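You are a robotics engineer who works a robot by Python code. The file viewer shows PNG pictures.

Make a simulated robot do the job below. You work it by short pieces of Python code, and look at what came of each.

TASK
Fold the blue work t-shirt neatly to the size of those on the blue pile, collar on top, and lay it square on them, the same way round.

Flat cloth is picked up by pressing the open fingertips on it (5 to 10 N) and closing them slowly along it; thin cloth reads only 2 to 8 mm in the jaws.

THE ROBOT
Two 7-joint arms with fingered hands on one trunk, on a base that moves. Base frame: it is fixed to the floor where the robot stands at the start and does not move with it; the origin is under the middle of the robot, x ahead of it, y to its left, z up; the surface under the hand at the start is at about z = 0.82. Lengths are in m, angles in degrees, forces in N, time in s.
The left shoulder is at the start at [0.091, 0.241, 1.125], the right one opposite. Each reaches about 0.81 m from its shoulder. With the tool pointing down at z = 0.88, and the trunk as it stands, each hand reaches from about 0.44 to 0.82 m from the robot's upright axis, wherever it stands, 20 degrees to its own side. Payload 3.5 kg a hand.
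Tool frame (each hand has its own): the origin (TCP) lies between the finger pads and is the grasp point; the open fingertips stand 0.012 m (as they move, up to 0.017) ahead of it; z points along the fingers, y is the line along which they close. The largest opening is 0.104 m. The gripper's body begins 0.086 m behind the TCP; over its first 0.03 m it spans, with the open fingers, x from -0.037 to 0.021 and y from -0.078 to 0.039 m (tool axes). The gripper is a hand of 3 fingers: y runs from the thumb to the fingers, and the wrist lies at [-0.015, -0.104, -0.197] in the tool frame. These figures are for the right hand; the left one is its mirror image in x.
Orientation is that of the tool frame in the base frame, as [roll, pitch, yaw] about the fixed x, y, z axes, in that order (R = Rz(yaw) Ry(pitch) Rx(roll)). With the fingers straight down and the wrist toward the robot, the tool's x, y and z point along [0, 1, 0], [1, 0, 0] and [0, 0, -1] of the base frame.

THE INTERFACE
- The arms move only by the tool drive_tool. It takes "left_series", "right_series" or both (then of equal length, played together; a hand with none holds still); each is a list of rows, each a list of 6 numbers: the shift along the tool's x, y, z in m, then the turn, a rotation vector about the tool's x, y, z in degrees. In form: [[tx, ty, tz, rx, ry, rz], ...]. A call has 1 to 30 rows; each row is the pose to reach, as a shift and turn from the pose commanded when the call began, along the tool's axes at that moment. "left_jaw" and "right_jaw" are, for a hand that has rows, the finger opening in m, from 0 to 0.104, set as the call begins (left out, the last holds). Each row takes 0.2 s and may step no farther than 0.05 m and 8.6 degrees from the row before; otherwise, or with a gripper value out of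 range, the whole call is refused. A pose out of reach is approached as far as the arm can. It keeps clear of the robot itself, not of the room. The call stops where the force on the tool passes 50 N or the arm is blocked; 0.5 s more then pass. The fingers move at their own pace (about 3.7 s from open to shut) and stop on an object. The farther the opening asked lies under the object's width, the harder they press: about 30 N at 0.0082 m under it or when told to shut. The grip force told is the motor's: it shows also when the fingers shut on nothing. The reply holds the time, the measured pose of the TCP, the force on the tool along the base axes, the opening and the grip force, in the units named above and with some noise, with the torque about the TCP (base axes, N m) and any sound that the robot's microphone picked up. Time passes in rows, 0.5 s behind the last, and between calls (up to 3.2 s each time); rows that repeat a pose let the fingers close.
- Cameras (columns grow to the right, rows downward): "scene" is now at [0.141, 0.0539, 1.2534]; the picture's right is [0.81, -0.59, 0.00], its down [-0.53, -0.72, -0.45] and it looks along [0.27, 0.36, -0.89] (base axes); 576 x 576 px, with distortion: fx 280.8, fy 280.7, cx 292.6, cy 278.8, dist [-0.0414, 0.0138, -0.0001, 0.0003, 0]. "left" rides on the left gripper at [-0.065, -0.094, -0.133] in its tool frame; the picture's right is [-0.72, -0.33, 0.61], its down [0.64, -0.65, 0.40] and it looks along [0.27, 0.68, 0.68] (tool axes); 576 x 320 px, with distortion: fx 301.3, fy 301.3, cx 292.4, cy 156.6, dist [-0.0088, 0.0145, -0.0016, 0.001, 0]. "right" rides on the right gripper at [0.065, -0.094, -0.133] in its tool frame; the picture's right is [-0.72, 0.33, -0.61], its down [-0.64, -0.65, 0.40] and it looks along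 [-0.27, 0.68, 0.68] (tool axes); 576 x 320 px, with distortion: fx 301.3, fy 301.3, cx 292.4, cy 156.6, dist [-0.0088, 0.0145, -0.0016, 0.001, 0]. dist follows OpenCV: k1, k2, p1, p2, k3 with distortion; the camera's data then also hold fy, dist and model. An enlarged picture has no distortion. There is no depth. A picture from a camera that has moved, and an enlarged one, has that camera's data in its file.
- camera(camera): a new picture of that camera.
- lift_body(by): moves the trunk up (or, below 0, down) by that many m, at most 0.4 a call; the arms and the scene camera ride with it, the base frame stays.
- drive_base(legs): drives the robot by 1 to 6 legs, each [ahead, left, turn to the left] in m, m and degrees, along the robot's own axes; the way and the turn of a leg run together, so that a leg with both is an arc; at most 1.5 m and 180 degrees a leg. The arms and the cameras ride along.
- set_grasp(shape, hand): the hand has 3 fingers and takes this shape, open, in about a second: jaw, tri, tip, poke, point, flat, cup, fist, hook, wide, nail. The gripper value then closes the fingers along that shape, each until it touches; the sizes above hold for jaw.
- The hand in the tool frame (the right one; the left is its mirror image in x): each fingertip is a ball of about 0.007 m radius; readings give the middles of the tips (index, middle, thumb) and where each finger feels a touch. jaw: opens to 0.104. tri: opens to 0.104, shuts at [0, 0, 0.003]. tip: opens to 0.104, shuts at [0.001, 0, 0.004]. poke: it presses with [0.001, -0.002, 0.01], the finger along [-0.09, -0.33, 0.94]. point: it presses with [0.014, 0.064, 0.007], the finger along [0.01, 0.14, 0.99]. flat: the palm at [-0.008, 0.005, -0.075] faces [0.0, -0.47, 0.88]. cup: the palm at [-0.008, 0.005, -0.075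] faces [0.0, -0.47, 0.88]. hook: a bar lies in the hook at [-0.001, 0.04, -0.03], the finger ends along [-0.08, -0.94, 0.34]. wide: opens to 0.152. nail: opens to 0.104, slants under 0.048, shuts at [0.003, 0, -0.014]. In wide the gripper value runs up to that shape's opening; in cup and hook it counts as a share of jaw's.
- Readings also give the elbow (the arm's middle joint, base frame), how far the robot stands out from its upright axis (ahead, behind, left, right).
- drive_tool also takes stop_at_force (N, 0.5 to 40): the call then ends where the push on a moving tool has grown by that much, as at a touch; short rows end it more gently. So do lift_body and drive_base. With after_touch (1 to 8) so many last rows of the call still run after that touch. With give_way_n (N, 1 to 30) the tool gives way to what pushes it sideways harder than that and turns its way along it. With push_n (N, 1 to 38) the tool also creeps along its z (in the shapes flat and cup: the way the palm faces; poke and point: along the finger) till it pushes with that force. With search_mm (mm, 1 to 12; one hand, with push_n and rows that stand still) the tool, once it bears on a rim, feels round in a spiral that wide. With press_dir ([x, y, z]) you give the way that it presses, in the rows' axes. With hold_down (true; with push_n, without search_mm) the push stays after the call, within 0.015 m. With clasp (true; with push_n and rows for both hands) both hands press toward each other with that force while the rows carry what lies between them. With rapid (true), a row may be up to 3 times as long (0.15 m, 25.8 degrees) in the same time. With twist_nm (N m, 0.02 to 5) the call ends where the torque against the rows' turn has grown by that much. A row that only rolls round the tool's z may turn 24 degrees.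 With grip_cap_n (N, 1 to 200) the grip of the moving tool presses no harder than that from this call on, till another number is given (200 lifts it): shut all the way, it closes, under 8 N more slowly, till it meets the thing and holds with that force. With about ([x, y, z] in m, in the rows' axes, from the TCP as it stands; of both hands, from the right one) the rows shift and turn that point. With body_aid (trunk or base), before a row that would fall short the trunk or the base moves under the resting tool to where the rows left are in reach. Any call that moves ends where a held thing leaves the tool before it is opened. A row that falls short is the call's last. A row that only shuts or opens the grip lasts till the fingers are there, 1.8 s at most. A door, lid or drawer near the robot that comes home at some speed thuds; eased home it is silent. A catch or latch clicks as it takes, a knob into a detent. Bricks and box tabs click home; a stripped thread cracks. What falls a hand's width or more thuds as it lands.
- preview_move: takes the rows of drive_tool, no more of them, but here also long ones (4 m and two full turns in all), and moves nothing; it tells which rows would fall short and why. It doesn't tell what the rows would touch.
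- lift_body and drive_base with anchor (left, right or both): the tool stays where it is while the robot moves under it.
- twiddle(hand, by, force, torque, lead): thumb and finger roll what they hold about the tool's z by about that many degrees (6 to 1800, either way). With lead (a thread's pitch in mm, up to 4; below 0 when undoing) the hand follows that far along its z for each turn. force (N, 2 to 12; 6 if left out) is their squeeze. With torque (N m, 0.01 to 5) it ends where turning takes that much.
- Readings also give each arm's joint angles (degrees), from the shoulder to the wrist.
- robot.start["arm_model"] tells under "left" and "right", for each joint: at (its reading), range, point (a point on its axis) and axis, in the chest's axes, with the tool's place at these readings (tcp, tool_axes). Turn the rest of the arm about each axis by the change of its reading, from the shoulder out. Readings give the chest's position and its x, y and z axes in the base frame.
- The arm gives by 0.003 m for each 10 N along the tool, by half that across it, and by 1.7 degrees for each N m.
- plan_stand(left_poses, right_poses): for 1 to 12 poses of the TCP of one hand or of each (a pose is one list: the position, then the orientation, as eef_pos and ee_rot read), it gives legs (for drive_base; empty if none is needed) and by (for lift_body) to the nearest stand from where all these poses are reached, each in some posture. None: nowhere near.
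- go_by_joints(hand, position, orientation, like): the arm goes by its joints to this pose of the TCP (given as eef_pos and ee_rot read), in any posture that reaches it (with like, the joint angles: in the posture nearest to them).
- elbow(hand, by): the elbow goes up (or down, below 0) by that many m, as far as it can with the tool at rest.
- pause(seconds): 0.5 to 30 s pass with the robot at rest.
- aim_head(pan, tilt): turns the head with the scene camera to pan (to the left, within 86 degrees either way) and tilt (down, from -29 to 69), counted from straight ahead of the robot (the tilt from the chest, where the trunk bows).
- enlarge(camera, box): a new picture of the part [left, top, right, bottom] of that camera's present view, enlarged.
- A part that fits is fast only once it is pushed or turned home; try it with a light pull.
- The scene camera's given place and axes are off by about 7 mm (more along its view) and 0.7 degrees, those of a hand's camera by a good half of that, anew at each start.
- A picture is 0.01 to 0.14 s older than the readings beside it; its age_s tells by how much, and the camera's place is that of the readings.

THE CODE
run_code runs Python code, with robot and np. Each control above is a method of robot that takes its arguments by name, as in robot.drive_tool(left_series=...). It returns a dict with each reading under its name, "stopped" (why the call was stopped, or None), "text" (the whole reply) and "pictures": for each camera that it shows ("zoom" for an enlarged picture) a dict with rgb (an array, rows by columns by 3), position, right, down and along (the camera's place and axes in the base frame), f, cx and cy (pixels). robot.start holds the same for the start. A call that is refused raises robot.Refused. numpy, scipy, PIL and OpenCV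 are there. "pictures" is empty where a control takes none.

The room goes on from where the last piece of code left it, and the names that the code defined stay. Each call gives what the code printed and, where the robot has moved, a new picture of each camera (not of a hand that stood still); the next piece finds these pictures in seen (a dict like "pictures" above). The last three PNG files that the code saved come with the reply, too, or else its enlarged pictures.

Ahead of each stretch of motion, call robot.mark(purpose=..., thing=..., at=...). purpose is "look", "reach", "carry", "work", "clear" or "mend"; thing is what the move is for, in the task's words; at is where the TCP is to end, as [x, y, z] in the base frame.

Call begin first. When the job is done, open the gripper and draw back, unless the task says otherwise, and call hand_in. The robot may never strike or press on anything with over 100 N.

Request:
begin()

```text
The code runs in /workdir/runs/start0.
time_s: 0.0
left_eef_pos: [0.3667, 0.4331, 1.0543]
left_ee_rot: [179.8, 0.0, 90.1]
left_ft_force: [0.0, 0.0, 0.0]
left_torque: [0.0, 0.0, 0.0]
left_gripper_width: 0.1038
left_grasp_force: 0.0
left_shape: jaw
left_fingertips: [[-0.0056, 0.0588, 0.003], [0.0119, 0.0589, 0.0046], [-0.001, -0.0592, 0.0021]]
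left_joint angles: [-12.9, 72.9, 66.5, 130.3, 86.2, -98.2, 24.6]
left_elbow: [0.075, 0.537, 1.062]
right_eef_pos: [0.5197, 0.0105, 1.143]
right_ee_rot: [180.0, 0.0, 90.0]
right_ft_force: [0.0, 0.0, 0.0]
right_torque: [0.0, 0.0, 0.0]
right_gripper_width: 0.1035
right_grasp_force: 0.0
right_shape: jaw
right_fingertips: [[0.0058, 0.0586, 0.0038], [-0.0109, 0.059, 0.005], [-0.0001, -0.0588, 0.0023]]
right_joint angles: [127.9, 10.5, -81.0, 88.6, 79.5, -96.7, 76.7]
right_elbow: [0.359, -0.268, 1.264]
trunk travel left (down, up): [-0.223, 0.531]
robot x, y, heading: [0.0, -0.001, -0.0]
stands out: [0.6, 0.24, 0.6, 0.33]
chest position: [0.0712, -0.0, 1.1287]
chest axes: [[0.9803, 0.0, -0.1976], [0.0, 1.0, 0.0], [0.1976, 0.0, 0.9803]]
head pan, tilt: [53.9, 63.1]
at 0 s; pictures: scene, right, left
```

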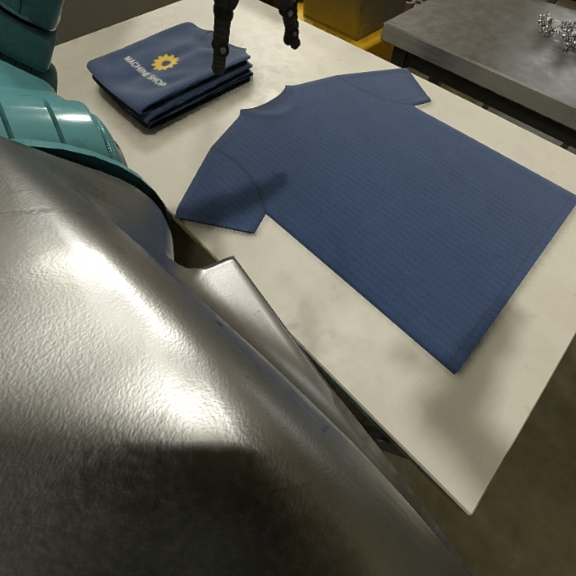

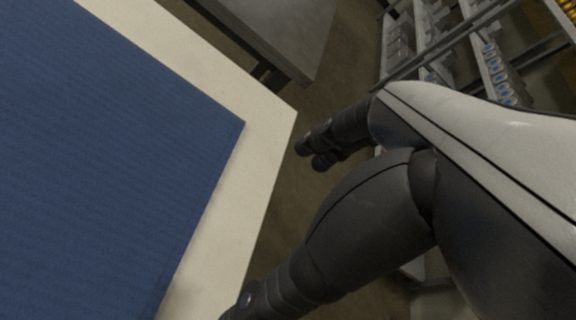

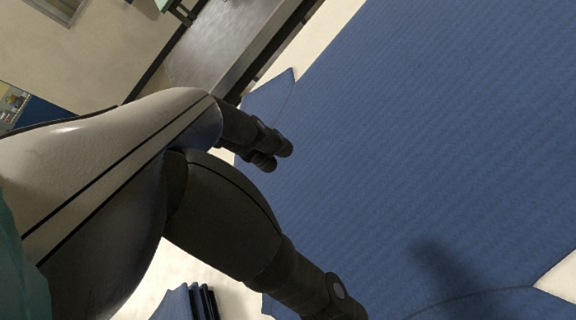

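```python
import json, cv2
from PIL import Image
print(robot.start.keys())
for k,v in robot.start['pictures'].items():
    print(k, {a:(b if a!='rgb' else b.shape) for a,b in v.items()})
print(json.dumps(robot.start['arm_model'], default=lambda o: np.round(o,4).tolist()))
print(robot.start['text'])
r=robot.enlarge(camera='scene', box=[70,0,290,160])
r2=robot.enlarge(camera='scene', box=[150,40,450,260])
print({a:(b if a!='rgb' else b.shape) for a,b in r['pictures']['zoom'].items()})
```

```text
dict_keys(['stopped', 'text', 'time_s', 'left_eef_pos', 'left_ee_rot', 'left_ft_force', 'left_torque', 'left_gripper_width', 'left_grasp_force', 'left_shape', 'left_fingertips', 'left_joint angles', 'left_elbow', 'right_eef_pos', 'right_ee_rot', 'right_ft_force', 'right_torque', 'right_gripper_width', 'right_grasp_force', 'right_shape', 'right_fingertips', 'right_joint angles', 'right_elbow', 'trunk travel left (down, up)', 'robot x, y, heading', 'stands out', 'chest position', 'chest axes', 'head pan, tilt', 'pictures', 'arm_model'])
scene {'position': array([0.141 , 0.0539, 1.2534]), 'right': array([ 0.8078, -0.5895,  0.    ]), 'down': array([-0.5259, -0.7206, -0.4519]), 'along': array([ 0.2664,  0.365 , -0.8921]), 'f': 280.8, 'cx': 292.6, 'cy': 278.8, 'fy': 280.7, 'dist': array([-0.0414,  0.0138, -0.0001,  0.0003,  0.    ]), 'model': 'radial', 'age_s': 0.04, 'rgb': (576, 576, 3)}
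right {'position': array([0.4254, 0.0759, 1.2762]), 'right': array([ 0.3275, -0.7191,  0.6129]), 'down': array([-0.6522, -0.6414, -0.4041]), 'along': array([ 0.6837, -0.2673, -0.6791]), 'f': 301.3, 'cx': 292.4, 'cy': 156.6, 'fy': 301.3, 'dist': array([-0.0088,  0.0145, -0.0016,  0.001 ,  0.    ]), 'model': 'radial', 'age_s': 0.045, 'rgb': (320, 576, 3)}
left {'position': array([0.2724, 0.368 , 1.1864]), 'right': array([-0.3212, -0.7198, -0.6154]), 'down': array([-0.6539,  0.6386, -0.4057]), 'along': array([ 0.685 ,  0.2721, -0.6758]), 'f': 301.3, 'cx': 292.4, 'cy': 156.6, 'fy': 301.3, 'dist': array([-0.0088,  0.0145, -0.0016,  0.001 ,  0.    ]), 'model': 'radial', 'age_s': 0.048, 'rgb': (320, 576, 3)}
{"left": {"at": [-12.91, 72.88, 66.51, 130.25, 86.23, -98.22, 24.62], "range": [[-66.0, 170.0], [-23.0, 147.0], [-147.0, 147.0], [2.0, 144.0], [-164.0, 164.0], [-115.0, 115.0], [-172.0, 172.0]], "point": [[0.02, 0.1735, 0.0], [0.02, 0.2405, 0.0], [0.0141, 0.327, -0.026], [0.017, 0.5365, -0.0645], [0.0699, 0.5258, 0.0119], [0.1624, 0.4479, 0.1576], [0.2036, 0.448, 0.1212]], "axis": [[0.0, -1.0, 0.0], [0.9747, 0.0, -0.2234], [0.0658, -0.9557, 0.2869], [0.8088, -0.1173, -0.5762], [-0.4885, 0.4116, -0.7694], [-0.2736, -0.9096, -0.3128], [-0.7502, -0.0018, 0.6612]], "slides": [false, false, false, false, false, false, false], "tcp": [0.3044, 0.4332, -0.0146], "tool_axes": [[-0.002, 1.0, 0.0004], [0.9795, 0.0019, 0.2012], [0.2012, 0.0008, -0.9796]]}, "right": {"at": [127.92, 10.52, -81.0, 88.6, 79.48, -96.71, 76.67], "range": [[-66.0, 170.0], [-23.0, 147.0], [-147.0, 147.0], [2.0, 144.0], [-164.0, 164.0], [-115.0, 115.0], [-172.0, 172.0]], "point": [[0.02, -0.1735, 0.0], [0.02, -0.2405, 0.0], [0.0902, -0.257, 0.0547], [0.2553, -0.2677, 0.1889], [0.2833, -0.1875, 0.2283], [0.2956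, -0.0046, 0.2754], [0.3367, -0.0046, 0.2389]], "axis": [[0.0, -1.0, 0.0], [0.6145, 0.0, -0.7889], [0.7757, -0.1826, 0.6042], [-0.6295, -0.1538, 0.7617], [0.0651, 0.9664, 0.2489], [0.6464, -0.2308, 0.7272], [0.7474, -0.0001, -0.6644]], "slides": [false, false, false, false, false, false, false], "tcp": [0.4369, 0.0105, 0.1026], "tool_axes": [[0.0003, 1.0, 0.0002], [0.9804, -0.0003, 0.1971], [0.1971, 0.0001, -0.9804]]}}
time_s: 0.0
left_eef_pos: [0.3667, 0.4331, 1.0543]
left_ee_rot: [179.8, 0.0, 90.1]
left_ft_force: [0.0, 0.0, 0.0]
left_torque: [0.0, 0.0, 0.0]
left_gripper_width: 0.1038
left_grasp_force: 0.0
left_shape: jaw
left_fingertips: [[-0.0056, 0.0588, 0.003], [0.0119, 0.0589, 0.0046], [-0.001, -0.0592, 0.0021]]
left_joint angles: [-12.9, 72.9, 66.5, 130.3, 86.2, -98.2, 24.6]
left_elbow: [0.075, 0.537, 1.062]
right_eef_pos: [0.5197, 0.0105, 1.143]
right_ee_rot: [180.0, 0.0, 90.0]
right_ft_force: [0.0, 0.0, 0.0]
right_torque: [0.0, 0.0, 0.0]
right_gripper_width: 0.1035
right_grasp_force: 0.0
right_shape: jaw
right_fingertips: [[0.0058, 0.0586, 0.0038], [-0.0109, 0.059, 0.005], [-0.0001, -0.0588, 0.0023]]
right_joint angles: [127.9, 10.5, -81.0, 88.6, 79.5, -96.7, 76.7]
right_elbow: [0.359, -0.268, 1.264]
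trunk travel left (down, up): [-0.223, 0.531]
robot x, y, heading: [0.0, -0.001, -0.0]
stands out: [0.6, 0.24, 0.6, 0.33]
chest position: [0.0712, -0.0, 1.1287]
chest axes: [[0.9803, 0.0, -0.1976], [0.0, 1.0, 0.0], [0.1976, 0.0, 0.9803]]
head pan, tilt: [53.9, 63.1]
{'position': array([0.141 , 0.0539, 1.2534]), 'right': array([ 0.8078, -0.5895,  0.    ]), 'down': array([-0.5259, -0.7206, -0.4519]), 'along': array([ 0.2664,  0.365 , -0.8921]), 'f': 712.1, 'cx': 582.6, 'cy': 784.1, 'age_s': 0.04, 'rgb': (576, 576, 3)}
at 0 s; pictures: 002_zoom.png, 003_zoom.png
```

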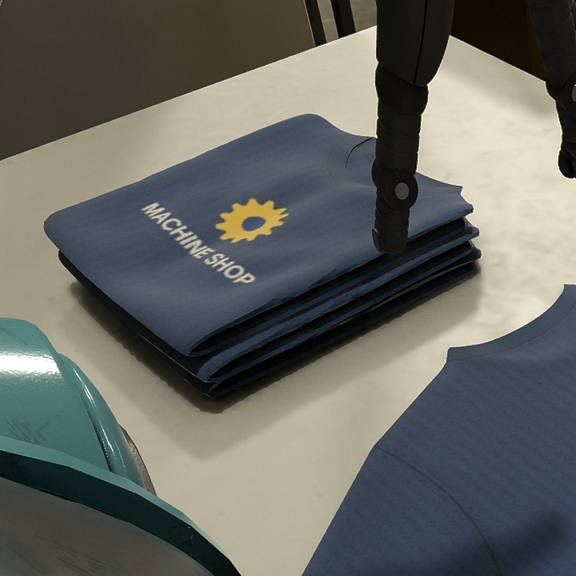

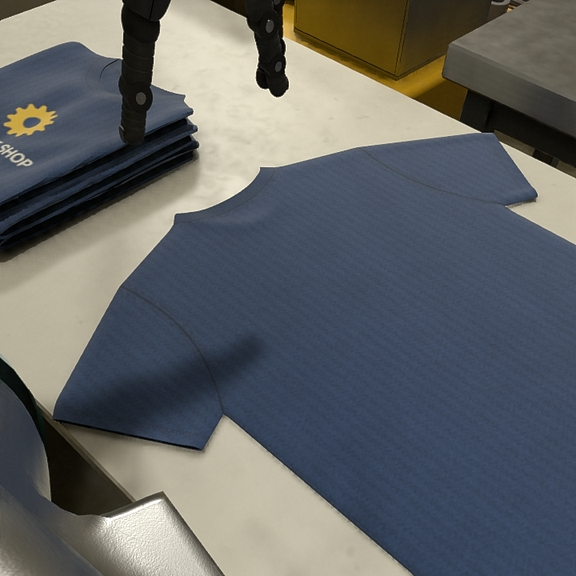

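```python
from scipy.spatial.transform import Rotation as Rot
def Kd(p):
    K=np.array([[p['f'],0,p['cx']],[0,p.get('fy',p['f']),p['cy']],[0,0,1.]])
    d=np.array(p.get('dist',np.zeros(5)),float)
    return K,d
def Rc(p): return np.array([p['right'],p['down'],p['along']],float)
def proj(p,P):
    P=np.atleast_2d(np.array(P,float))
    C=(P-p['position'])@Rc(p).T
    K,d=Kd(p)
    x=C[:,0]/C[:,2]; y=C[:,1]/C[:,2]; r2=x*x+y*y
    s=1+d[0]*r2+d[1]*r2**2+d[4]*r2**3
    xd=x*s+2*d[2]*x*y+d[3]*(r2+2*x*x); yd=y*s+d[2]*(r2+2*y*y)+2*d[3]*x*y
    u=K[0,0]*xd+K[0,2]; v=K[1,1]*yd+K[1,2]
    bad=(C[:,2]<0.01)|(r2>4)
    u[bad]=-1e4; v[bad]=-1e4
    return np.stack([u,v],1)
def ray(p,uv):
    K,d=Kd(p)
    n=cv2.undistortPoints(np.array(uv,float).reshape(-1,1,2),K,d).reshape(-1,2)
    return np.c_[n,np.ones(len(n))]@Rc(p)
def hit(p,uv,z=0.82):
    D=ray(p,uv); t=(z-p['position'][2])/D[:,2]
    return p['position']+D*t[:,None]
def ortho(p,z=0.82,xr=(0.1,1.1),yr=(-0.3,1.1),res=0.0015,grid=0.1,name=None):
    # up = +x, left = +y
    xs=np.arange(xr[1],xr[0],-res); ys=np.arange(yr[1],yr[0],-res)
    X,Y=np.meshgrid(xs,ys,indexing='ij')
    uv=proj(p,np.c_[X.ravel(),Y.ravel(),np.full(X.size,z)]).reshape(X.shape+(2,)).astype(np.float32)
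    im=cv2.remap(np.ascontiguousarray(p['rgb']),uv[...,0],uv[...,1],cv2.INTER_CUBIC)
    if grid:
        ov=im.copy()
        for x in np.arange(np.ceil(xr[0]/grid)*grid,xr[1],grid):
            r=int(round((xr[1]-x)/res)); cv2.line(ov,(0,r),(im.shape[1],r),(255,60,60),1); cv2.putText(ov,'%.2f'%x,(2,r-2),0,0.4,(255,255,0),1)
        for y in np.arange(np.ceil(yr[0]/grid)*grid,yr[1],grid):
            c=int(round((yr[1]-y)/res)); cv2.line(ov,(c,0),(c,im.shape[0]),(255,60,60),1); cv2.putText(ov,'%.2f'%y,(c+2,12),0,0.4,(255,255,0),1)
        im=cv2.addWeighted(ov,0.5,im,0.5,0)
    if name: Image.fromarray(im).save(name)
    return im
S0=robot.start['pictures']
for k in S0: ortho(S0[k],name='o_%s.png'%k,xr=(0.0,1.2),yr=(-0.3,1.3),res=0.0016)
```

```text
at 0 s; pictures: o_scene.png, o_right.png, o_left.png
```

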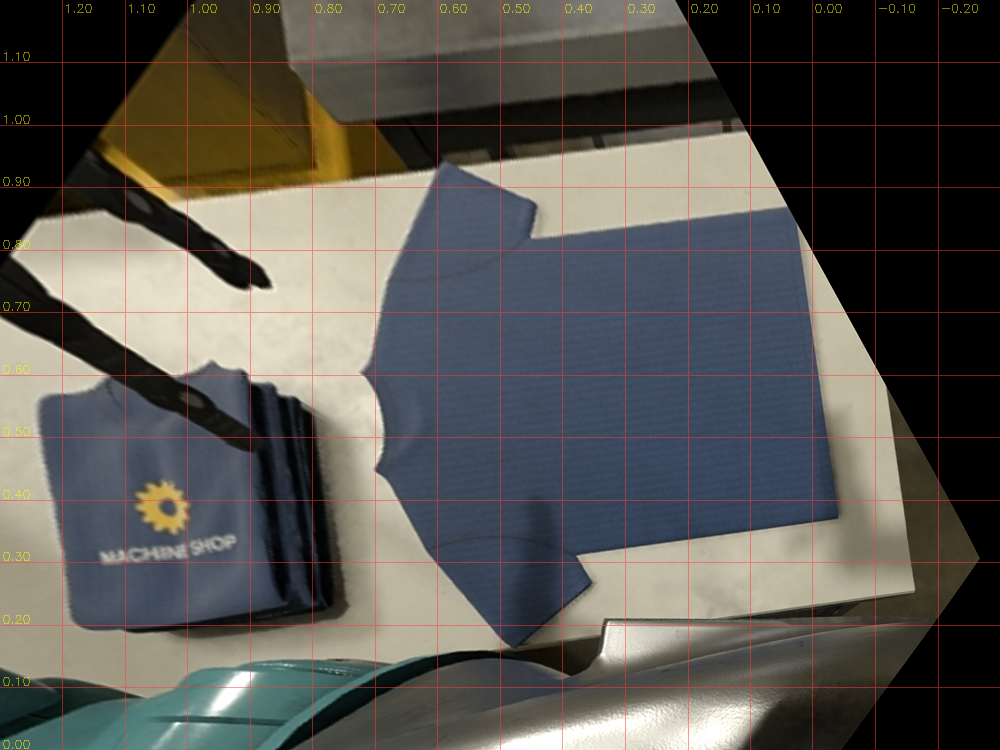

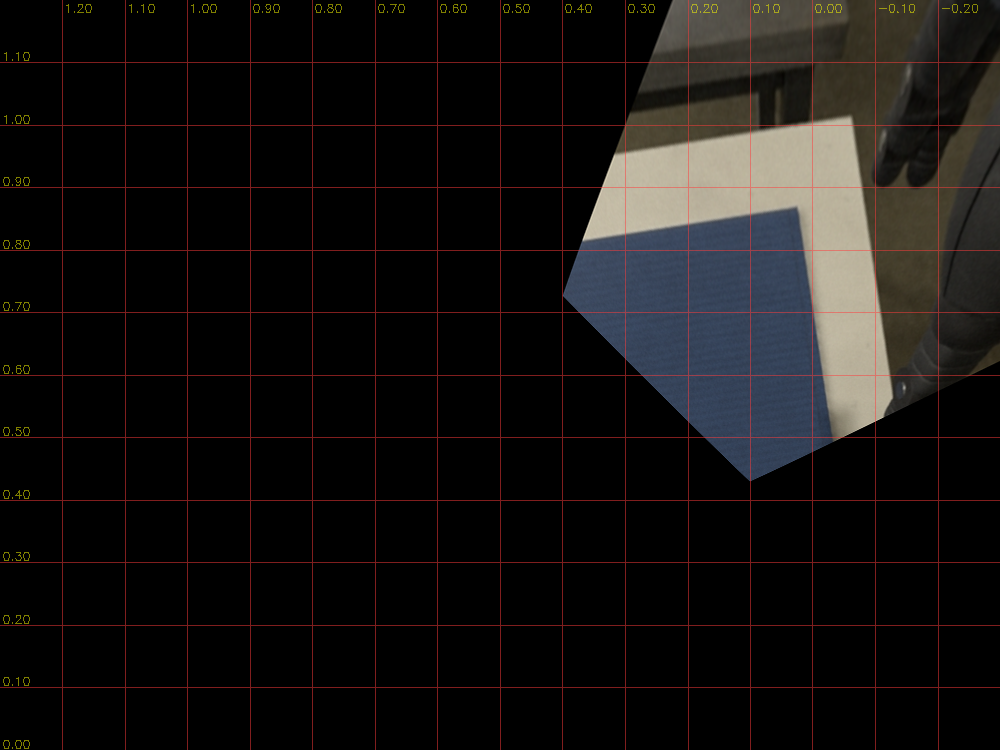

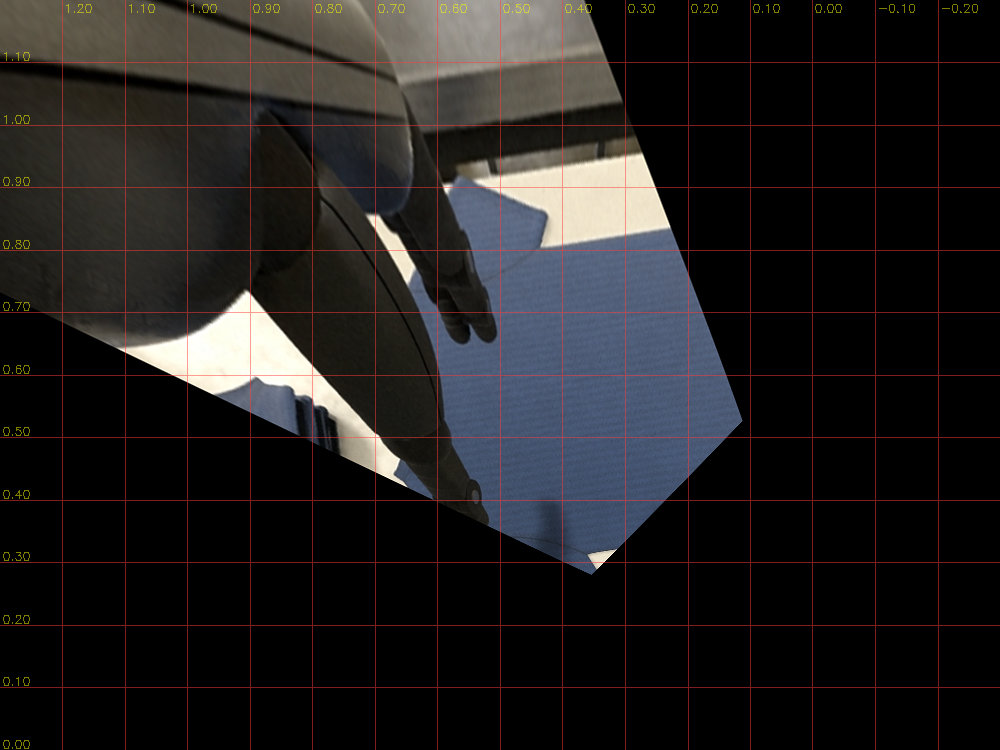

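```python
Z={}
for nm,box in dict(pile=[80,10,260,140],nearsl=[160,120,290,250],farsl=[330,50,450,140],collar=[220,60,320,140],hem=[420,170,576,400]).items():
    Z[nm]=robot.enlarge(camera='scene', box=box)['pictures']['zoom']
Z['lpile']=robot.enlarge(camera='left', box=[130,240,290,320])['pictures']['zoom']
Image.fromarray(Z['pile']['rgb']).resize((1152,1152),Image.LANCZOS).save('a.png')
Image.fromarray(Z['nearsl']['rgb']).save('b.png')
Image.fromarray(Z['lpile']['rgb']).save('c.png')
for P in ([0.85,0.05,0.83],[0.9,0.55,0.83]):
    for h in ('left','right'):
        try:
            r=robot.plan_stand(**{h+'_poses':[P+[180,0,90]]}); print(h,P,r['text'])
        except Exception as e: print(e)
r=robot.plan_stand(left_poses=[[0.9,0.56,0.83,180,0,98]],right_poses=[[0.85,0.05,0.83,180,0,98]]); print(r)
```

```text
left [0.85, 0.05, 0.83] legs: [[0.075, 0.075, 0.0], [0.0, 0.0, -60.0]]
by: 0.0
right [0.85, 0.05, 0.83] legs: [[0.075, 0.075, 0.0], [0.0, 0.0, 60.0]]
by: 0.0
left [0.9, 0.55, 0.83] legs: [[0.075, 0.45, 0.0], [0.0, 0.0, -60.0]]
by: 0.1
right [0.9, 0.55, 0.83] legs: [[0.075, 0.3, 0.0], [0.0, 0.0, 90.0]]
by: 0.0
{'stopped': None, 'text': 'legs: None\nby: None', 'legs': None, 'by': None, 'pictures': {}}
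at 0 s; pictures: scene, a.png, b.png, c.png
```

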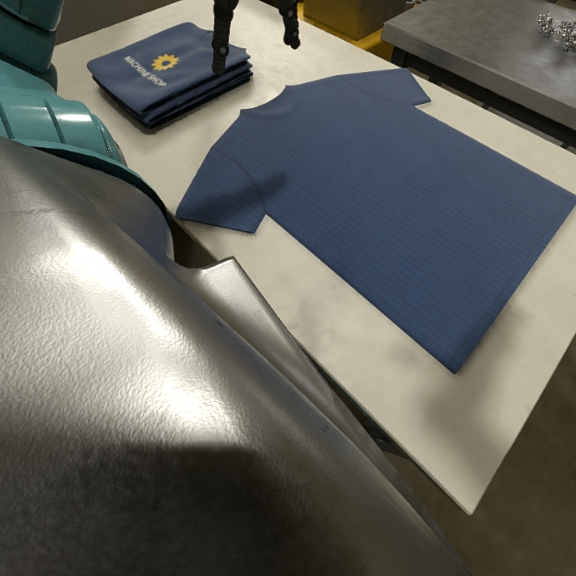

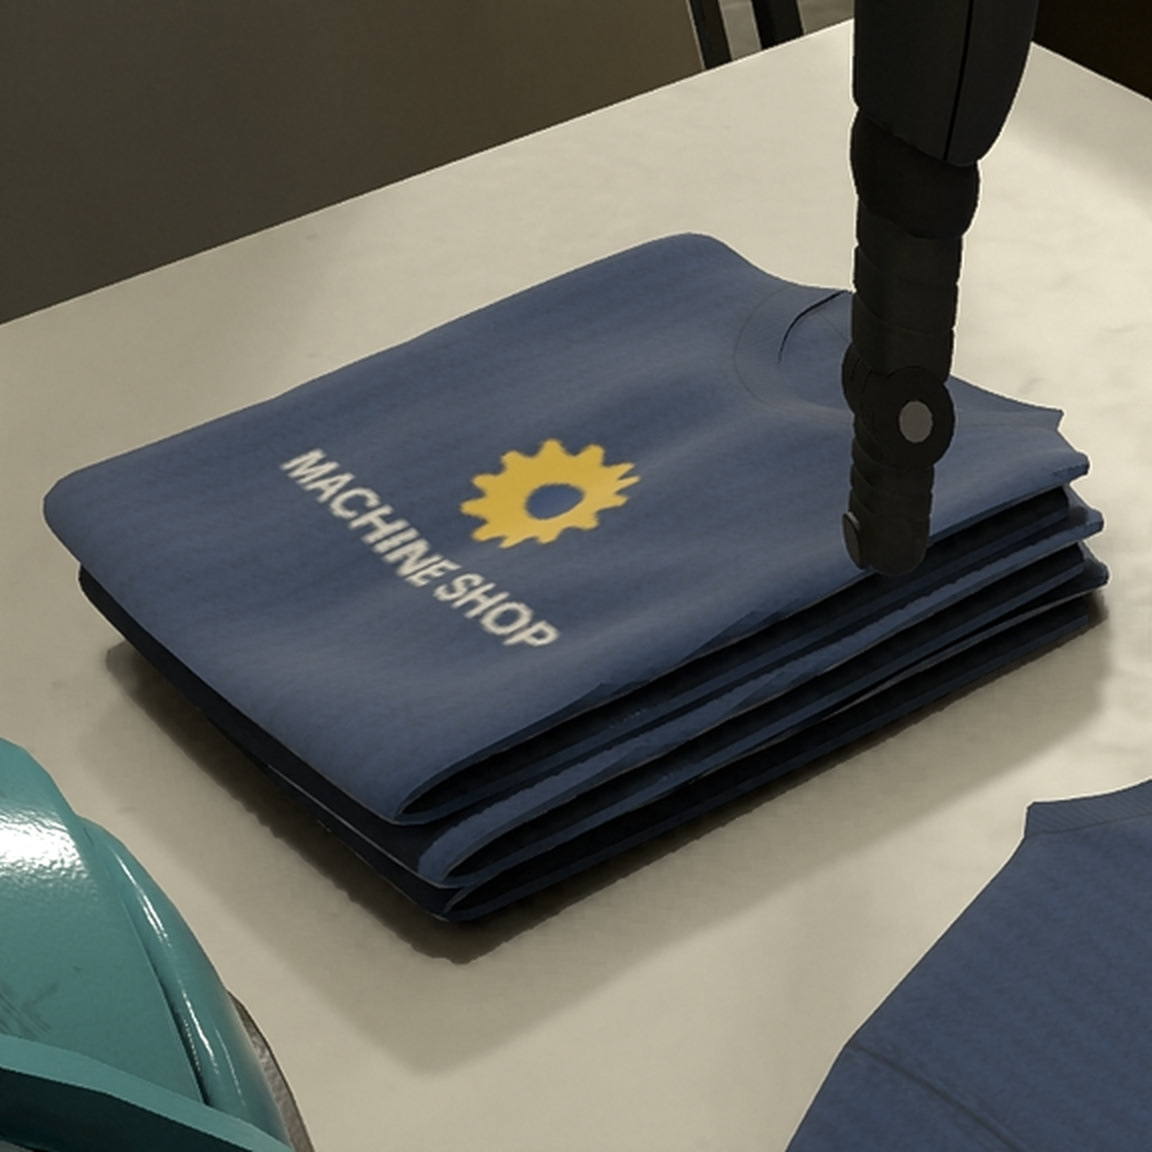

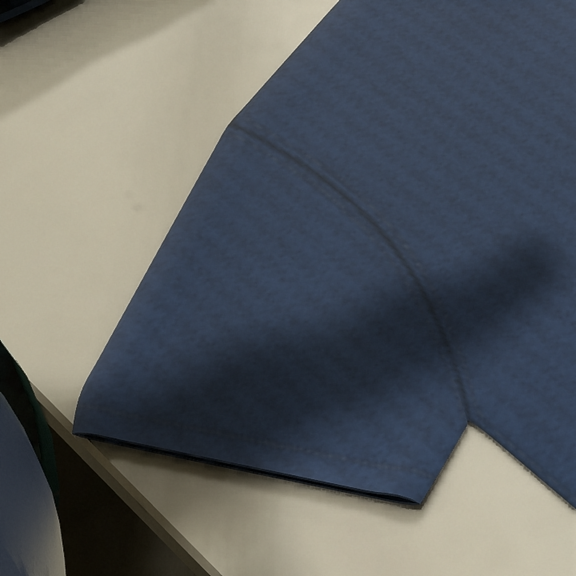

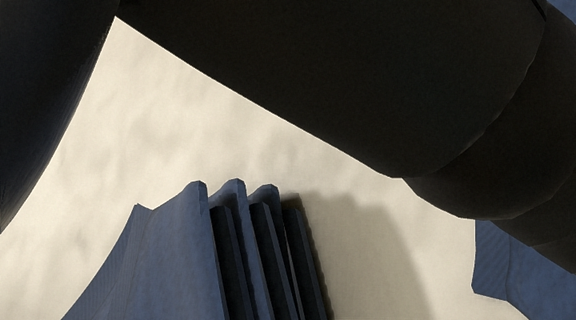

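```python
def tri(pairs):
    A=np.zeros((3,3)); b=np.zeros(3); L=[]
    for p,uv in pairs:
        d=ray(p,[uv])[0]; d/=np.linalg.norm(d); M=np.eye(3)-np.outer(d,d); A+=M; b+=M@p['position']; L.append((M,p['position']))
    X=np.linalg.solve(A,b); return np.round(X,4),[round(float(np.linalg.norm(M@(X-o))),4) for M,o in L]
print(Z['pile']['rgb'].shape,Z['lpile']['rgb'].shape)
print('collar pt',tri([(Z['pile'],(531,205)),(Z['lpile'],(136,205))]))
print('shoulder',tri([(Z['pile'],(544,230)),(Z['lpile'],(200,182))]))
print('shirt collar near',tri([(Z['pile'],(515,401)),(Z['lpile'],(472,292))]))
print('armpit near',tri([(Z['nearsl'],(470,422)),(S0['left'],(532,286))]))
for z in (0.87,0.88,0.89,0.90):
    print(z, np.round(hit(Z['pile'],np.array([(45,500),(400,822),(1088,465),(700,235),(1062,410)])/2,z)[:,:2],3).tolist())
print('bottom',np.round(hit(Z['pile'],np.array([(455,925),(1090,622),(460,962),(1108,625),(105,655)])/2,0.82)[:,:2],3).tolist())
pts=dict(hemN=(456,374),armN=(266,213),slN_lo=(255,233),slN_top=(176,217),shN=(212,147),colN=(241,109),colF=(286,86),shF=(338,75),slF_top=(408,68),slF_lo=(431,100),armF=(415,106),tabNR=(471,515))
for k,v in pts.items(): print(k,np.round(hit(S0['scene'],[v],0.824)[0],3))
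print('hemF',hit(S0['right'],[(245,122)],0.824),'tabFR',hit(S0['right'],[(298,112)],0.82))
```

```text
(576, 576, 3) (320, 576, 3)
collar pt (array([0.5078, 0.7442, 0.9223]), [0.0017, 0.0017])
shoulder (array([0.4896, 0.6953, 0.929 ]), [0.0016, 0.0016])
shirt collar near (array([0.4187, 0.6342, 0.8646]), [0.001, 0.001])
armpit near (array([0.3082, 0.363 , 0.8368]), [0.0035, 0.0035])
0.87 [[0.191, 1.04], [0.226, 0.749], [0.553, 0.809], [0.515, 1.093], [0.568, 0.854]]
0.88 [[0.19, 1.014], [0.224, 0.731], [0.543, 0.79], [0.505, 1.066], [0.557, 0.833]]
0.89 [[0.189, 0.988], [0.222, 0.713], [0.532, 0.77], [0.496, 1.039], [0.546, 0.812]]
0.9 [[0.187, 0.963], [0.22, 0.694], [0.521, 0.75], [0.486, 1.012], [0.535, 0.791]]
bottom [[0.23, 0.766], [0.538, 0.796], [0.222, 0.744], [0.543, 0.789], [0.179, 1.026]]
hemN [ 0.372 -0.041  0.824]
armN [0.312 0.376 0.824]
slN_lo [0.269 0.349 0.824]
slN_top [0.165 0.473 0.824]
shN [0.319 0.611 0.824]
colN [0.447 0.695 0.824]
colF [0.599 0.711 0.824]
shF [0.748 0.671 0.824]
slF_top [0.938 0.583 0.824]
slF_lo [0.87  0.44  0.824]
armF [0.815 0.446 0.824]
tabNR [ 0.254 -0.162  0.824]
hemF [[0.8638649  0.02599031 0.824     ]] tabFR [[ 1.01541357 -0.06349054  0.82      ]]
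at 0 s; pictures: none, as the robot has not moved
```

```python
TH=np.radians(7.7); U=np.array([np.cos(TH),np.sin(TH),0]); V=np.array([-np.sin(TH),np.cos(TH),0]); ZZ=np.array([0,0,1.])
O=np.array([0.254,-0.162,0])
def T(u,v,z=0.82): return O+U*u+V*v+ZZ*z
def toT(P):
    P=np.atleast_2d(P); return np.c_[(P-O)@U,(P-O)@V,P[:,2]]
for k,v in pts.items(): print(k,np.round(toT(hit(S0['scene'],[v],0.824))[0],3))
print('hemF',toT(hit(S0['right'],[(245,122)],0.824)),'tabFR',toT(hit(S0['right'],[(298,112)],0.82)))
print('robot',toT(np.array([0,0,0.])))
R0=Rot.from_euler('xyz',[180,0,90],degrees=True)
def ori(yaw=0,tilt=0,side=0):
    # yaw: heading of thumb->fingers relative to table depth axis; tilt>0: fingers point forward; side>0: fingers point left
    return Rot.from_euler('z',np.degrees(TH)+yaw,degrees=True)*Rot.from_euler('x',side,degrees=True)*Rot.from_euler('y',-tilt,degrees=True)*R0
def pose(P,R): return list(map(float,P))+list(map(float,R.as_euler('xyz',degrees=True)))
for tilt in (0,20,35):
  for d in (0.45,0.5,0.55,0.6,0.65,0.7):
    r=robot.plan_stand(left_poses=[pose(T(d,0.64,0.83),ori(0,tilt))],right_poses=[pose(T(d,0.14,0.83),ori(0,tilt))]); print(tilt,d,r['legs'],r['by'])
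```

```text
hemN [0.133 0.104 0.824]
armN [0.13  0.526 0.824]
slN_lo [0.083 0.504 0.824]
slN_top [-0.003  0.641  0.824]
shN [0.168 0.757 0.824]
colN [0.306 0.823 0.824]
colF [0.459 0.819 0.824]
shF [0.601 0.759 0.824]
slF_top [0.777 0.647 0.824]
slF_lo [0.691 0.514 0.824]
armF [0.638 0.527 0.824]
tabNR [ 0.    -0.     0.824]
hemF [[0.62955397 0.10458176 0.824     ]] tabFR [[ 0.76774697 -0.00439768  0.82      ]]
robot [[-0.23000397  0.19457177  0.        ]]
0 0.45 [[0.075, 0.075, 0.0]] 0.0
0 0.5 [[0.075, 0.15, 0.0]] 0.0
0 0.55 [[0.075, 0.15, 0.0]] 0.0
0 0.6 None None
0 0.65 None None
0 0.7 None None
20 0.45 [] -0.1
20 0.5 [] -0.2
20 0.55 [[0.075, 0.15, 0.0]] 0.0
20 0.6 [[0.075, 0.15, 0.0]] 0.0
20 0.65 None None
20 0.7 None None
35 0.45 [] -0.1
35 0.5 [] -0.2
35 0.55 [] -0.2
35 0.6 [[0.075, 0.15, 0.0]] 0.0
35 0.65 None None
35 0.7 None None
at 0 s; pictures: scene
```

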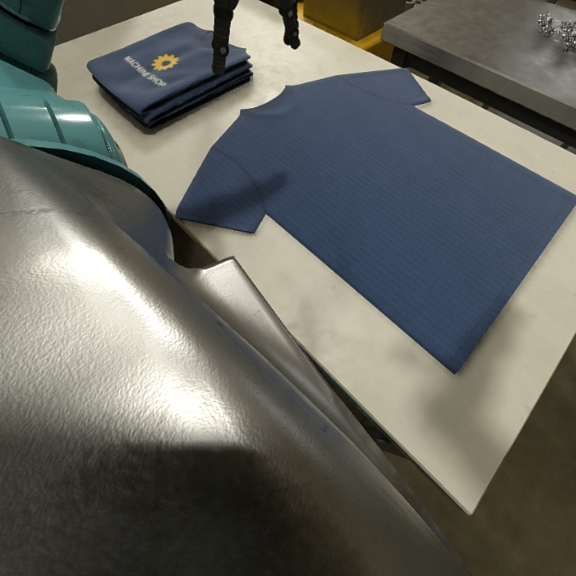

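```python
from scipy.optimize import least_squares
AM=robot.start['arm_model']
def fk(h,q,links=False):
    m=AM[h]; R=np.eye(3); t=np.zeros(3); P=[]
    for i in range(7):
        a=np.array(m['axis'][i],float); a/=np.linalg.norm(a); p=np.array(m['point'][i],float)
        P.append(R@p+t)
        Ri=Rot.from_rotvec(a*np.radians(q[i]-m['at'][i])).as_matrix()
        t=R@(p-Ri@p)+t; R=R@Ri
    out=(R@np.array(m['tcp'])+t, R@np.array(m['tool_axes']).T)
    return out+(np.array(P),) if links else out
for h in AM:
    P=np.array(AM[h]['point']); print(h,np.linalg.norm(P[3]-P[1]),np.linalg.norm(P[5]-P[3]),np.linalg.norm(P[6]-P[5]))
for x in np.arange(0.70,1.06,0.025):
    r=robot.plan_stand(right_poses=[[x,-0.24,0.83,180,0,90]]); print(round(x,3),r['legs'],r['by'])
r=robot.preview_move(right_series=[[-0.25,0.33,0.31,0,0,0]]); print(r['text'])
```

```text
left 0.3029608060459306 0.2798562666798798 0.054976449503401
right 0.3029672259502668 0.2798713097121604 0.05496780876112855
0.7 [] -0.1
0.725 [] -0.2
0.75 [[0.0, 0.0, 30.0]] 0.0
0.775 [[0.075, 0.075, 0.0], [0.0, 0.0, 15.0]] 0.0
0.8 [[0.075, 0.075, 0.0], [0.0, 0.0, 30.0]] 0.0
0.825 [[0.075, 0.075, 0.0], [0.0, 0.0, 30.0]] 0.0
0.85 [[0.525, -0.375, 0.0]] 0.0
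0.875 [[0.525, -0.375, 0.0]] 0.0
0.9 [[0.525, -0.375, 0.0]] 0.0
0.925 [[0.525, -0.375, 0.0]] 0.0
0.95 [[0.525, -0.375, 0.0]] 0.0
0.975 [[0.525, -0.375, 0.0]] 0.0
1.0 [[0.525, -0.375, 0.0]] 0.0
1.025 [[0.525, -0.375, 0.0]] -0.1
1.05 [[0.525, -0.375, 0.0]] -0.1
right hand would fall short: row 1 (row 1: the arm is stretched; short by 0.115 m and 0.0 degrees; the last pose is in reach with the trunk moved by -0.2 m; with body_aid the robot looks for a place from which the rows are in reach)
right fingertips at the last pose, as now bent (base frame): [[0.907, -0.234, 0.83], [0.908, -0.251, 0.829], [0.79, -0.24, 0.831]]
at 0 s; pictures: scene
```

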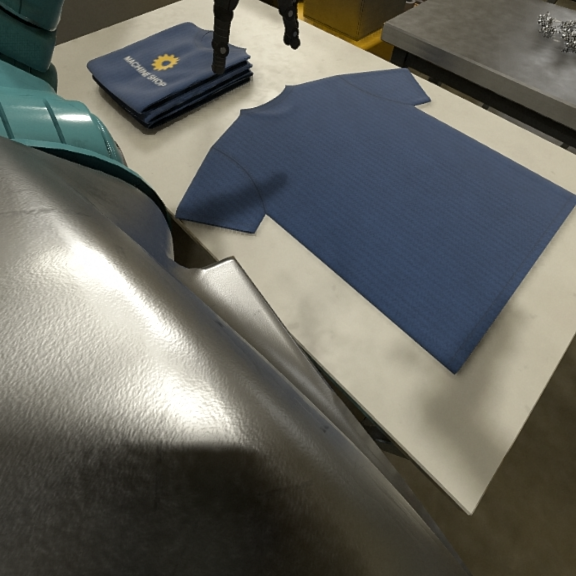

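```python
ST=robot.start
def cur(h,st=None):
    st=st or ST
    return np.array(st[h+'_eef_pos'],float), Rot.from_euler('xyz',st[h+'_ee_rot'],degrees=True)
def row(h,P,R,base=None):
    p0,r0=base or cur(h)
    return list(map(float,r0.inv().apply(np.array(P)-p0)))+list(map(float,(r0.inv()*R).as_rotvec(degrees=True)))
for tilt in (0,25):
  for x in (0.74,0.77,0.8,0.83,0.86,0.89,0.92,0.95,0.98):
    r=robot.preview_move(right_series=[row('right',[x,-0.24,0.83],ori(-7.7,tilt))]); print(tilt,x,r['text'].split('\n')[0][:230])
```

```text
0 0.74 every row is in reach
0 0.77 every row is in reach
0 0.8 right hand would fall short: row 1 (row 1: the arm is stretched; short by 0.045 m and 0.0 degrees; the last pose is in reach with the trunk moved by -0.2 m; with body_aid the robot looks for a place from which the rows are in reac
0 0.83 right hand would fall short: row 1 (row 1: the arm is stretched; short by 0.088 m and 0.0 degrees; the last pose is in reach with the trunk moved by -0.15 m; with body_aid the robot looks for a place from which the rows are in rea
0 0.86 right hand would fall short: row 1 (row 1: the arm is stretched; short by 0.13 m and 0.0 degrees; no clear posture reaches the last pose from here; it does with the base 0.1 m ahead and 0.0 to the left and the trunk moved by -0.15
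0 0.89 right hand would fall short: row 1 (row 1: the arm is stretched; short by 0.168 m and 0.0 degrees; no clear posture reaches the last pose from here; it does with the base 0.1 m ahead and 0.0 to the left and the trunk moved by -0.1
0 0.92 right hand would fall short: row 1 (row 1: the arm is stretched; short by 0.208 m and 0.0 degrees; no clear posture reaches the last pose from here; it does with the base 0.2 m ahead and 0.0 to the left; with body_aid the robot lo
0 0.95 right hand would fall short: row 1 (row 1: the arm is stretched; short by 0.245 m and 0.0 degrees; no clear posture reaches the last pose from here; it does with the base 0.2 m ahead and 0.0 to the left and the trunk moved by -0.1
0 0.98 right hand would fall short: row 1 (row 1: the arm is stretched; short by 0.281 m and 0.0 degrees; no clear posture reaches the last pose from here; it does with the base 0.2 m ahead and 0.0 to the left and the trunk moved by -0.1
25 0.74 every row is in reach
25 0.77 every row is in reach
25 0.8 every row is in reach
25 0.83 every row is in reach
25 0.86 right hand would fall short: row 1 (row 1: the arm is stretched; short by 0.043 m and 2.0 degrees; the last pose is in reach with the trunk moved by -0.15 m; with body_aid the robot looks for a place from which the rows are in rea
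25 0.89 right hand would fall short: row 1 (row 1: the arm is stretched; short by 0.084 m and 4.0 degrees; the last pose is in reach with the trunk moved by -0.2 m; with body_aid the robot looks for a place from which the rows are in reac
25 0.92 right hand would fall short: row 1 (row 1: the arm is stretched; short by 0.124 m and 5.0 degrees; the last pose is in reach with the trunk moved by -0.2 m; with body_aid the robot looks for a place from which the rows are in reac
25 0.95 right hand would fall short: row 1 (row 1: the arm is stretched; short by 0.165 m and 7.0 degrees; no clear posture reaches the last pose from here; it does with the base 0.1 m ahead and 0.0 to the left and the trunk moved by -0.1
25 0.98 right hand would fall short: row 1 (row 1: the arm is stretched; short by 0.206 m and 9.0 degrees; no clear posture reaches the last pose from here; it does with the base 0.2 m ahead and 0.0 to the left; with body_aid the robot lo
at 0 s; pictures: scene
```

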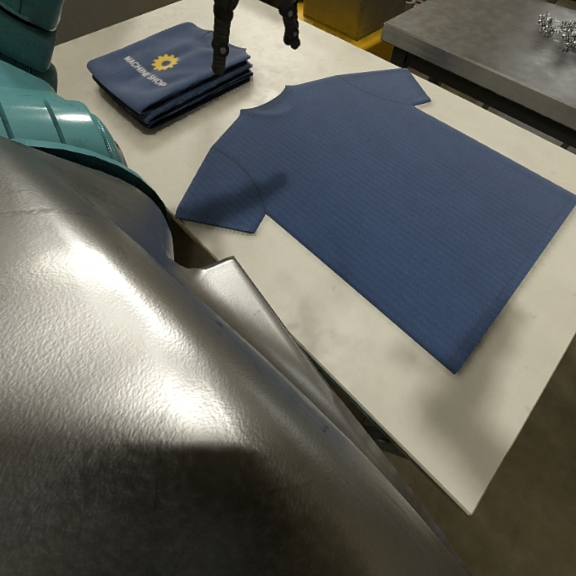

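```python
def short(t):
    t=t.split('\n')[0]
    if 'every row' in t: return 'ok'
    return t[t.find('(')+1:][:150]
for h,y in (('left',0.25),('right',-0.25)):
  for tilt in (0,-25,30):
    for x in (0.45,0.38,0.32,0.26,0.2):
        r=robot.preview_move(**{h+'_series':[row(h,[0.5,y,0.95],ori(-7.7,0)),row(h,[x,y,0.84],ori(-7.7,tilt))]}); print(h,tilt,x,short(r['text']))
```

```text
left 0 0.45 ok
left 0 0.38 row 2: joint 4 at its end (1 is at the shoulder); short by 0.059 m and 0.0 degrees; the last pose is in reach with the trunk moved by 0.05 m; with bod
left 0 0.32 row 2: joint 4 at its end (1 is at the shoulder); short by 0.126 m and 0.0 degrees; the last pose is in reach with the trunk moved by 0.1 m; with body
left 0 0.26 row 2: joint 4 at its end (1 is at the shoulder); short by 0.186 m and 0.0 degrees; the last pose is in reach with the trunk moved by 0.15 m; with bod
left 0 0.2 row 2: joint 4 at its end (1 is at the shoulder); short by 0.244 m and 0.0 degrees; the last pose is in reach with the trunk moved by 0.15 m; with bod
left -25 0.45 ok
left -25 0.38 ok
left -25 0.32 row 2: joint 4 at its end (1 is at the shoulder); short by 0.022 m and 2.0 degrees; the last pose is in reach with the trunk moved by 0.05 m; with bod
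left -25 0.26 row 2: joint 4 at its end (1 is at the shoulder); short by 0.137 m and 13.0 degrees; the last pose is in reach with the trunk moved by 0.1 m; with bod
left -25 0.2 row 2: joint 4 at its end (1 is at the shoulder); short by 0.212 m and 16.0 degrees; the last pose is in reach with the trunk moved by 0.15 m; with bo
left 30 0.45 row 2: joint 4 at its end (1 is at the shoulder); short by 0.04 m and 11.0 degrees; another posture of the arm reaches the last pose; with body_aid th
left 30 0.38 row 2: joint 4 at its end (1 is at the shoulder); short by 0.108 m and 20.0 degrees; the last pose is in reach with the trunk moved by 0.05 m; with bo
left 30 0.32 row 2: joint 4 at its end (1 is at the shoulder); short by 0.157 m and 22.0 degrees; the last pose is in reach with the trunk moved by 0.1 m; with bod
left 30 0.26 row 2: joint 4 at its end (1 is at the shoulder); short by 0.209 m and 24.0 degrees; the last pose is in reach with the trunk moved by 0.1 m; with bod
left 30 0.2 row 2: joint 4 at its end (1 is at the shoulder); short by 0.263 m and 24.0 degrees; the last pose is in reach with the trunk moved by 0.1 m; with bod
right 0 0.45 ok
right 0 0.38 row 2: joint 4 at its end (1 is at the shoulder); short by 0.059 m and 0.0 degrees; the last pose is in reach with the trunk moved by 0.05 m; with bod
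right 0 0.32 row 2: joint 4 at its end (1 is at the shoulder); short by 0.126 m and 0.0 degrees; the last pose is in reach with the trunk moved by 0.1 m; with body
right 0 0.26 row 2: joint 4 at its end (1 is at the shoulder); short by 0.186 m and 0.0 degrees; the last pose is in reach with the trunk moved by 0.15 m; with bod
right 0 0.2 row 2: joint 4 at its end (1 is at the shoulder); short by 0.244 m and 0.0 degrees; the last pose is in reach with the trunk moved by 0.15 m; with bod
right -25 0.45 ok
right -25 0.38 ok
right -25 0.32 row 2: joint 4 at its end (1 is at the shoulder); short by 0.022 m and 2.0 degrees; the last pose is in reach with the trunk moved by 0.05 m; with bod
right -25 0.26 row 2: joint 4 at its end (1 is at the shoulder); short by 0.137 m and 12.0 degrees; the last pose is in reach with the trunk moved by 0.1 m; with bod
right -25 0.2 row 2: joint 4 at its end (1 is at the shoulder); short by 0.212 m and 16.0 degrees; the last pose is in reach with the trunk moved by 0.15 m; with bo
right 30 0.45 row 2: joint 4 at its end (1 is at the shoulder); short by 0.04 m and 11.0 degrees; another posture of the arm reaches the last pose; with body_aid th
right 30 0.38 row 2: joint 4 at its end (1 is at the shoulder); short by 0.108 m and 20.0 degrees; the last pose is in reach with the trunk moved by 0.05 m; with bo
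right 30 0.32 row 2: joint 4 at its end (1 is at the shoulder); short by 0.157 m and 22.0 degrees; the last pose is in reach with the trunk moved by 0.1 m; with bod
right 30 0.26 row 2: joint 4 at its end (1 is at the shoulder); short by 0.209 m and 24.0 degrees; the last pose is in reach with the trunk moved by 0.1 m; with bod
right 30 0.2 row 2: joint 4 at its end (1 is at the shoulder); short by 0.263 m and 24.0 degrees; the last pose is in reach with the trunk moved by 0.1 m; with bod
at 0 s; pictures: scene
```

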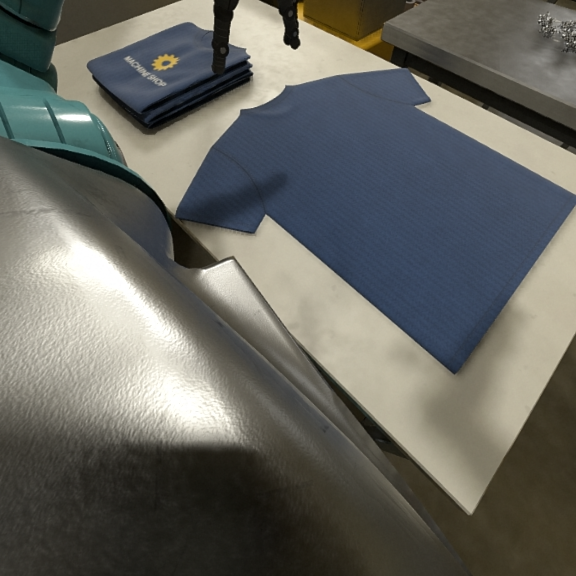

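```python
for x in (0.2,0.1,0.0,-0.1,-0.2):
    r=robot.plan_stand(left_poses=[[x,0.36,1.0,180,0,90]],right_poses=[[x,-0.12,1.0,180,0,90]]); print(x,r['legs'],r['by'])
def tips(h,st):
    p,R=cur(h,st); return p+R.apply(np.array(st[h+'_fingertips']))
z=robot.enlarge(camera='scene',box=[200,0,310,110])['pictures']['zoom']
im=z['rgb'].copy()
im=np.clip((im/255.)**0.6*255,0,255).astype(np.uint8)
for P in tips('left',ST):
    uv=proj(z,P)[0]; d=(P-z['position'])@z['along']; print(uv,d)
    cv2.circle(im,tuple(int(round(a)) for a in uv),int(0.007*z['f']/d),(255,0,0),1)
Image.fromarray(im).save('a.png')
```

```text
0.2 [] -0.2
0.1 [[-0.075, 0.0, 0.0]] -0.2
0.0 [[0.075, 0.075, 0.0]] 0.0
-0.1 [[0.0, 0.075, 0.0]] 0.0
-0.2 [] 0.0
[514.32869997 261.62214769] 0.39230783187770196
[478.00194671 242.90198803] 0.4001424202433033
[140.8038791  389.96272881] 0.36203828825062423
at 0 s; pictures: scene, a.png
```

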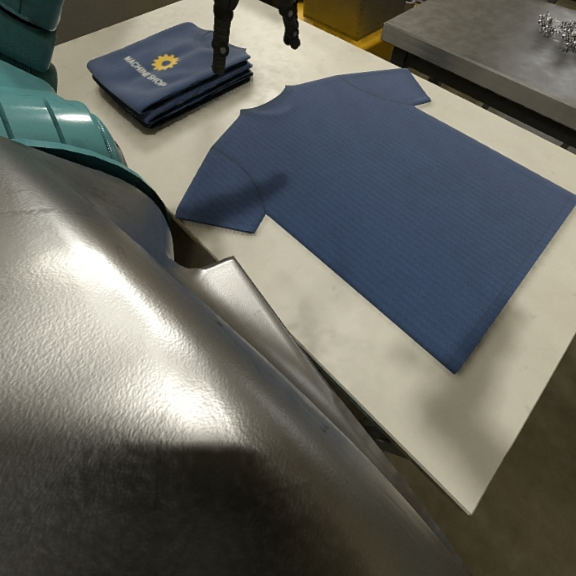

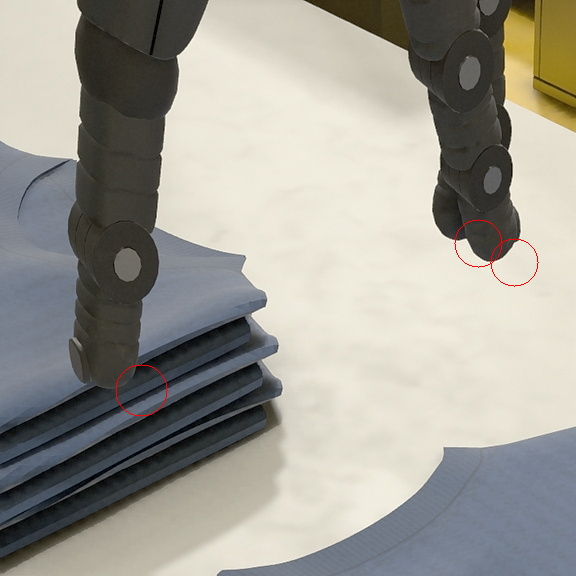

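```python
def und(p,uv):
    K,d=Kd(p); n=cv2.undistortPoints(np.array(uv,float).reshape(-1,1,2),K,d).reshape(-1,2); return n
def snap(cam,pts,half=48):
    out=[]
    H=576 if cam=='scene' else 320
    for (u,v) in pts:
        l=int(np.clip(u-half,0,576-2*half)); t=int(np.clip(v-half,0,H-2*half))
        out.append(robot.enlarge(camera=cam,box=[l,t,l+2*half,t+2*half])['pictures']['zoom'])
    return out
V0={}
for k,v in pts.items(): V0['scene',k]=snap('scene',[v])[0]
V0['scene','tips']=z
V0['scene','tabFL']=snap('scene',[(235,10)])[0]
V0['right','hemF'],V0['right','tabFR']=snap('right',[(245,122),(298,112)])
V0['left','armN'],V0['left','slF_top'],V0['left','slF_lo'],V0['left','colN']=snap('left',[(532,286),(243,100),(292,68),(263,312)])
BASE=np.array([0,0,0.])
def goto_leg(u,v,hd,st=None):
    x,y,h=(st or ST)['robot x, y, heading']
    P=T(u,v); d=P[:2]-[x,y]; a=np.radians(h); dh=np.degrees(TH)+hd-h
    return [float(d[0]*np.cos(a)+d[1]*np.sin(a)),float(-d[0]*np.sin(a)+d[1]*np.cos(a)),float(dh)]
leg=goto_leg(-0.50,0.36,0); print(leg)
robot.mark(purpose='reach',thing='blue work t-shirt',at=list(map(float,T(0.05,0.6,1.05))))
ST=robot.drive_base(legs=[leg]); print(ST['stopped'],ST['robot x, y, heading'])
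ST=robot.aim_head(pan=12,tilt=30); print(ST['text'])
```

```text
[-0.2897266266080033, 0.12876085918819502, 7.699999999999999]
None [-0.2957, 0.1078, 7.8]
time_s: 3.9
left_eef_pos: [0.0069, 0.588, 1.0543]
left_ee_rot: [179.8, 0.0, 98.0]
left_ft_force: [-0.2, -0.2, 0.3]
left_torque: [0.02, 0.0, 0.02]
left_gripper_width: 0.1038
left_grasp_force: 0.1
left_shape: jaw
left_fingertips: [[-0.0056, 0.0588, 0.003], [0.0119, 0.0589, 0.0046], [-0.001, -0.0592, 0.0021]]
left_joint angles: [-12.9, 72.9, 66.5, 130.3, 86.2, -98.2, 24.6]
left_elbow: [-0.296, 0.651, 1.062]
right_eef_pos: [0.2162, 0.1902, 1.143]
right_ee_rot: [180.0, 0.0, 97.8]
right_ft_force: [0.6, 0.1, -0.2]
right_torque: [0.0, 0.07, 0.0]
right_gripper_width: 0.1038
right_grasp_force: 0.0
right_shape: jaw
right_fingertips: [[0.0058, 0.0586, 0.0038], [-0.0109, 0.059, 0.005], [-0.0001, -0.0588, 0.0023]]
right_joint angles: [127.9, 10.5, -81.0, 88.6, 79.5, -96.7, 76.7]
right_elbow: [0.095, -0.107, 1.264]
trunk travel left (down, up): [-0.223, 0.531]
robot x, y, heading: [-0.2962, 0.108, 7.8]
stands out: [0.6, 0.24, 0.6, 0.33]
chest position: [-0.2268, 0.1186, 1.1287]
chest axes: [[0.9711, 0.1337, -0.1976], [-0.1364, 0.9907, 0.0], [0.1958, 0.027, 0.9803]]
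head pan, tilt: [12.0, 30.0]
at 4 s; pictures: scene, right, left, 125_zoom.png, 126_zoom.png, 127_zoom.png
```

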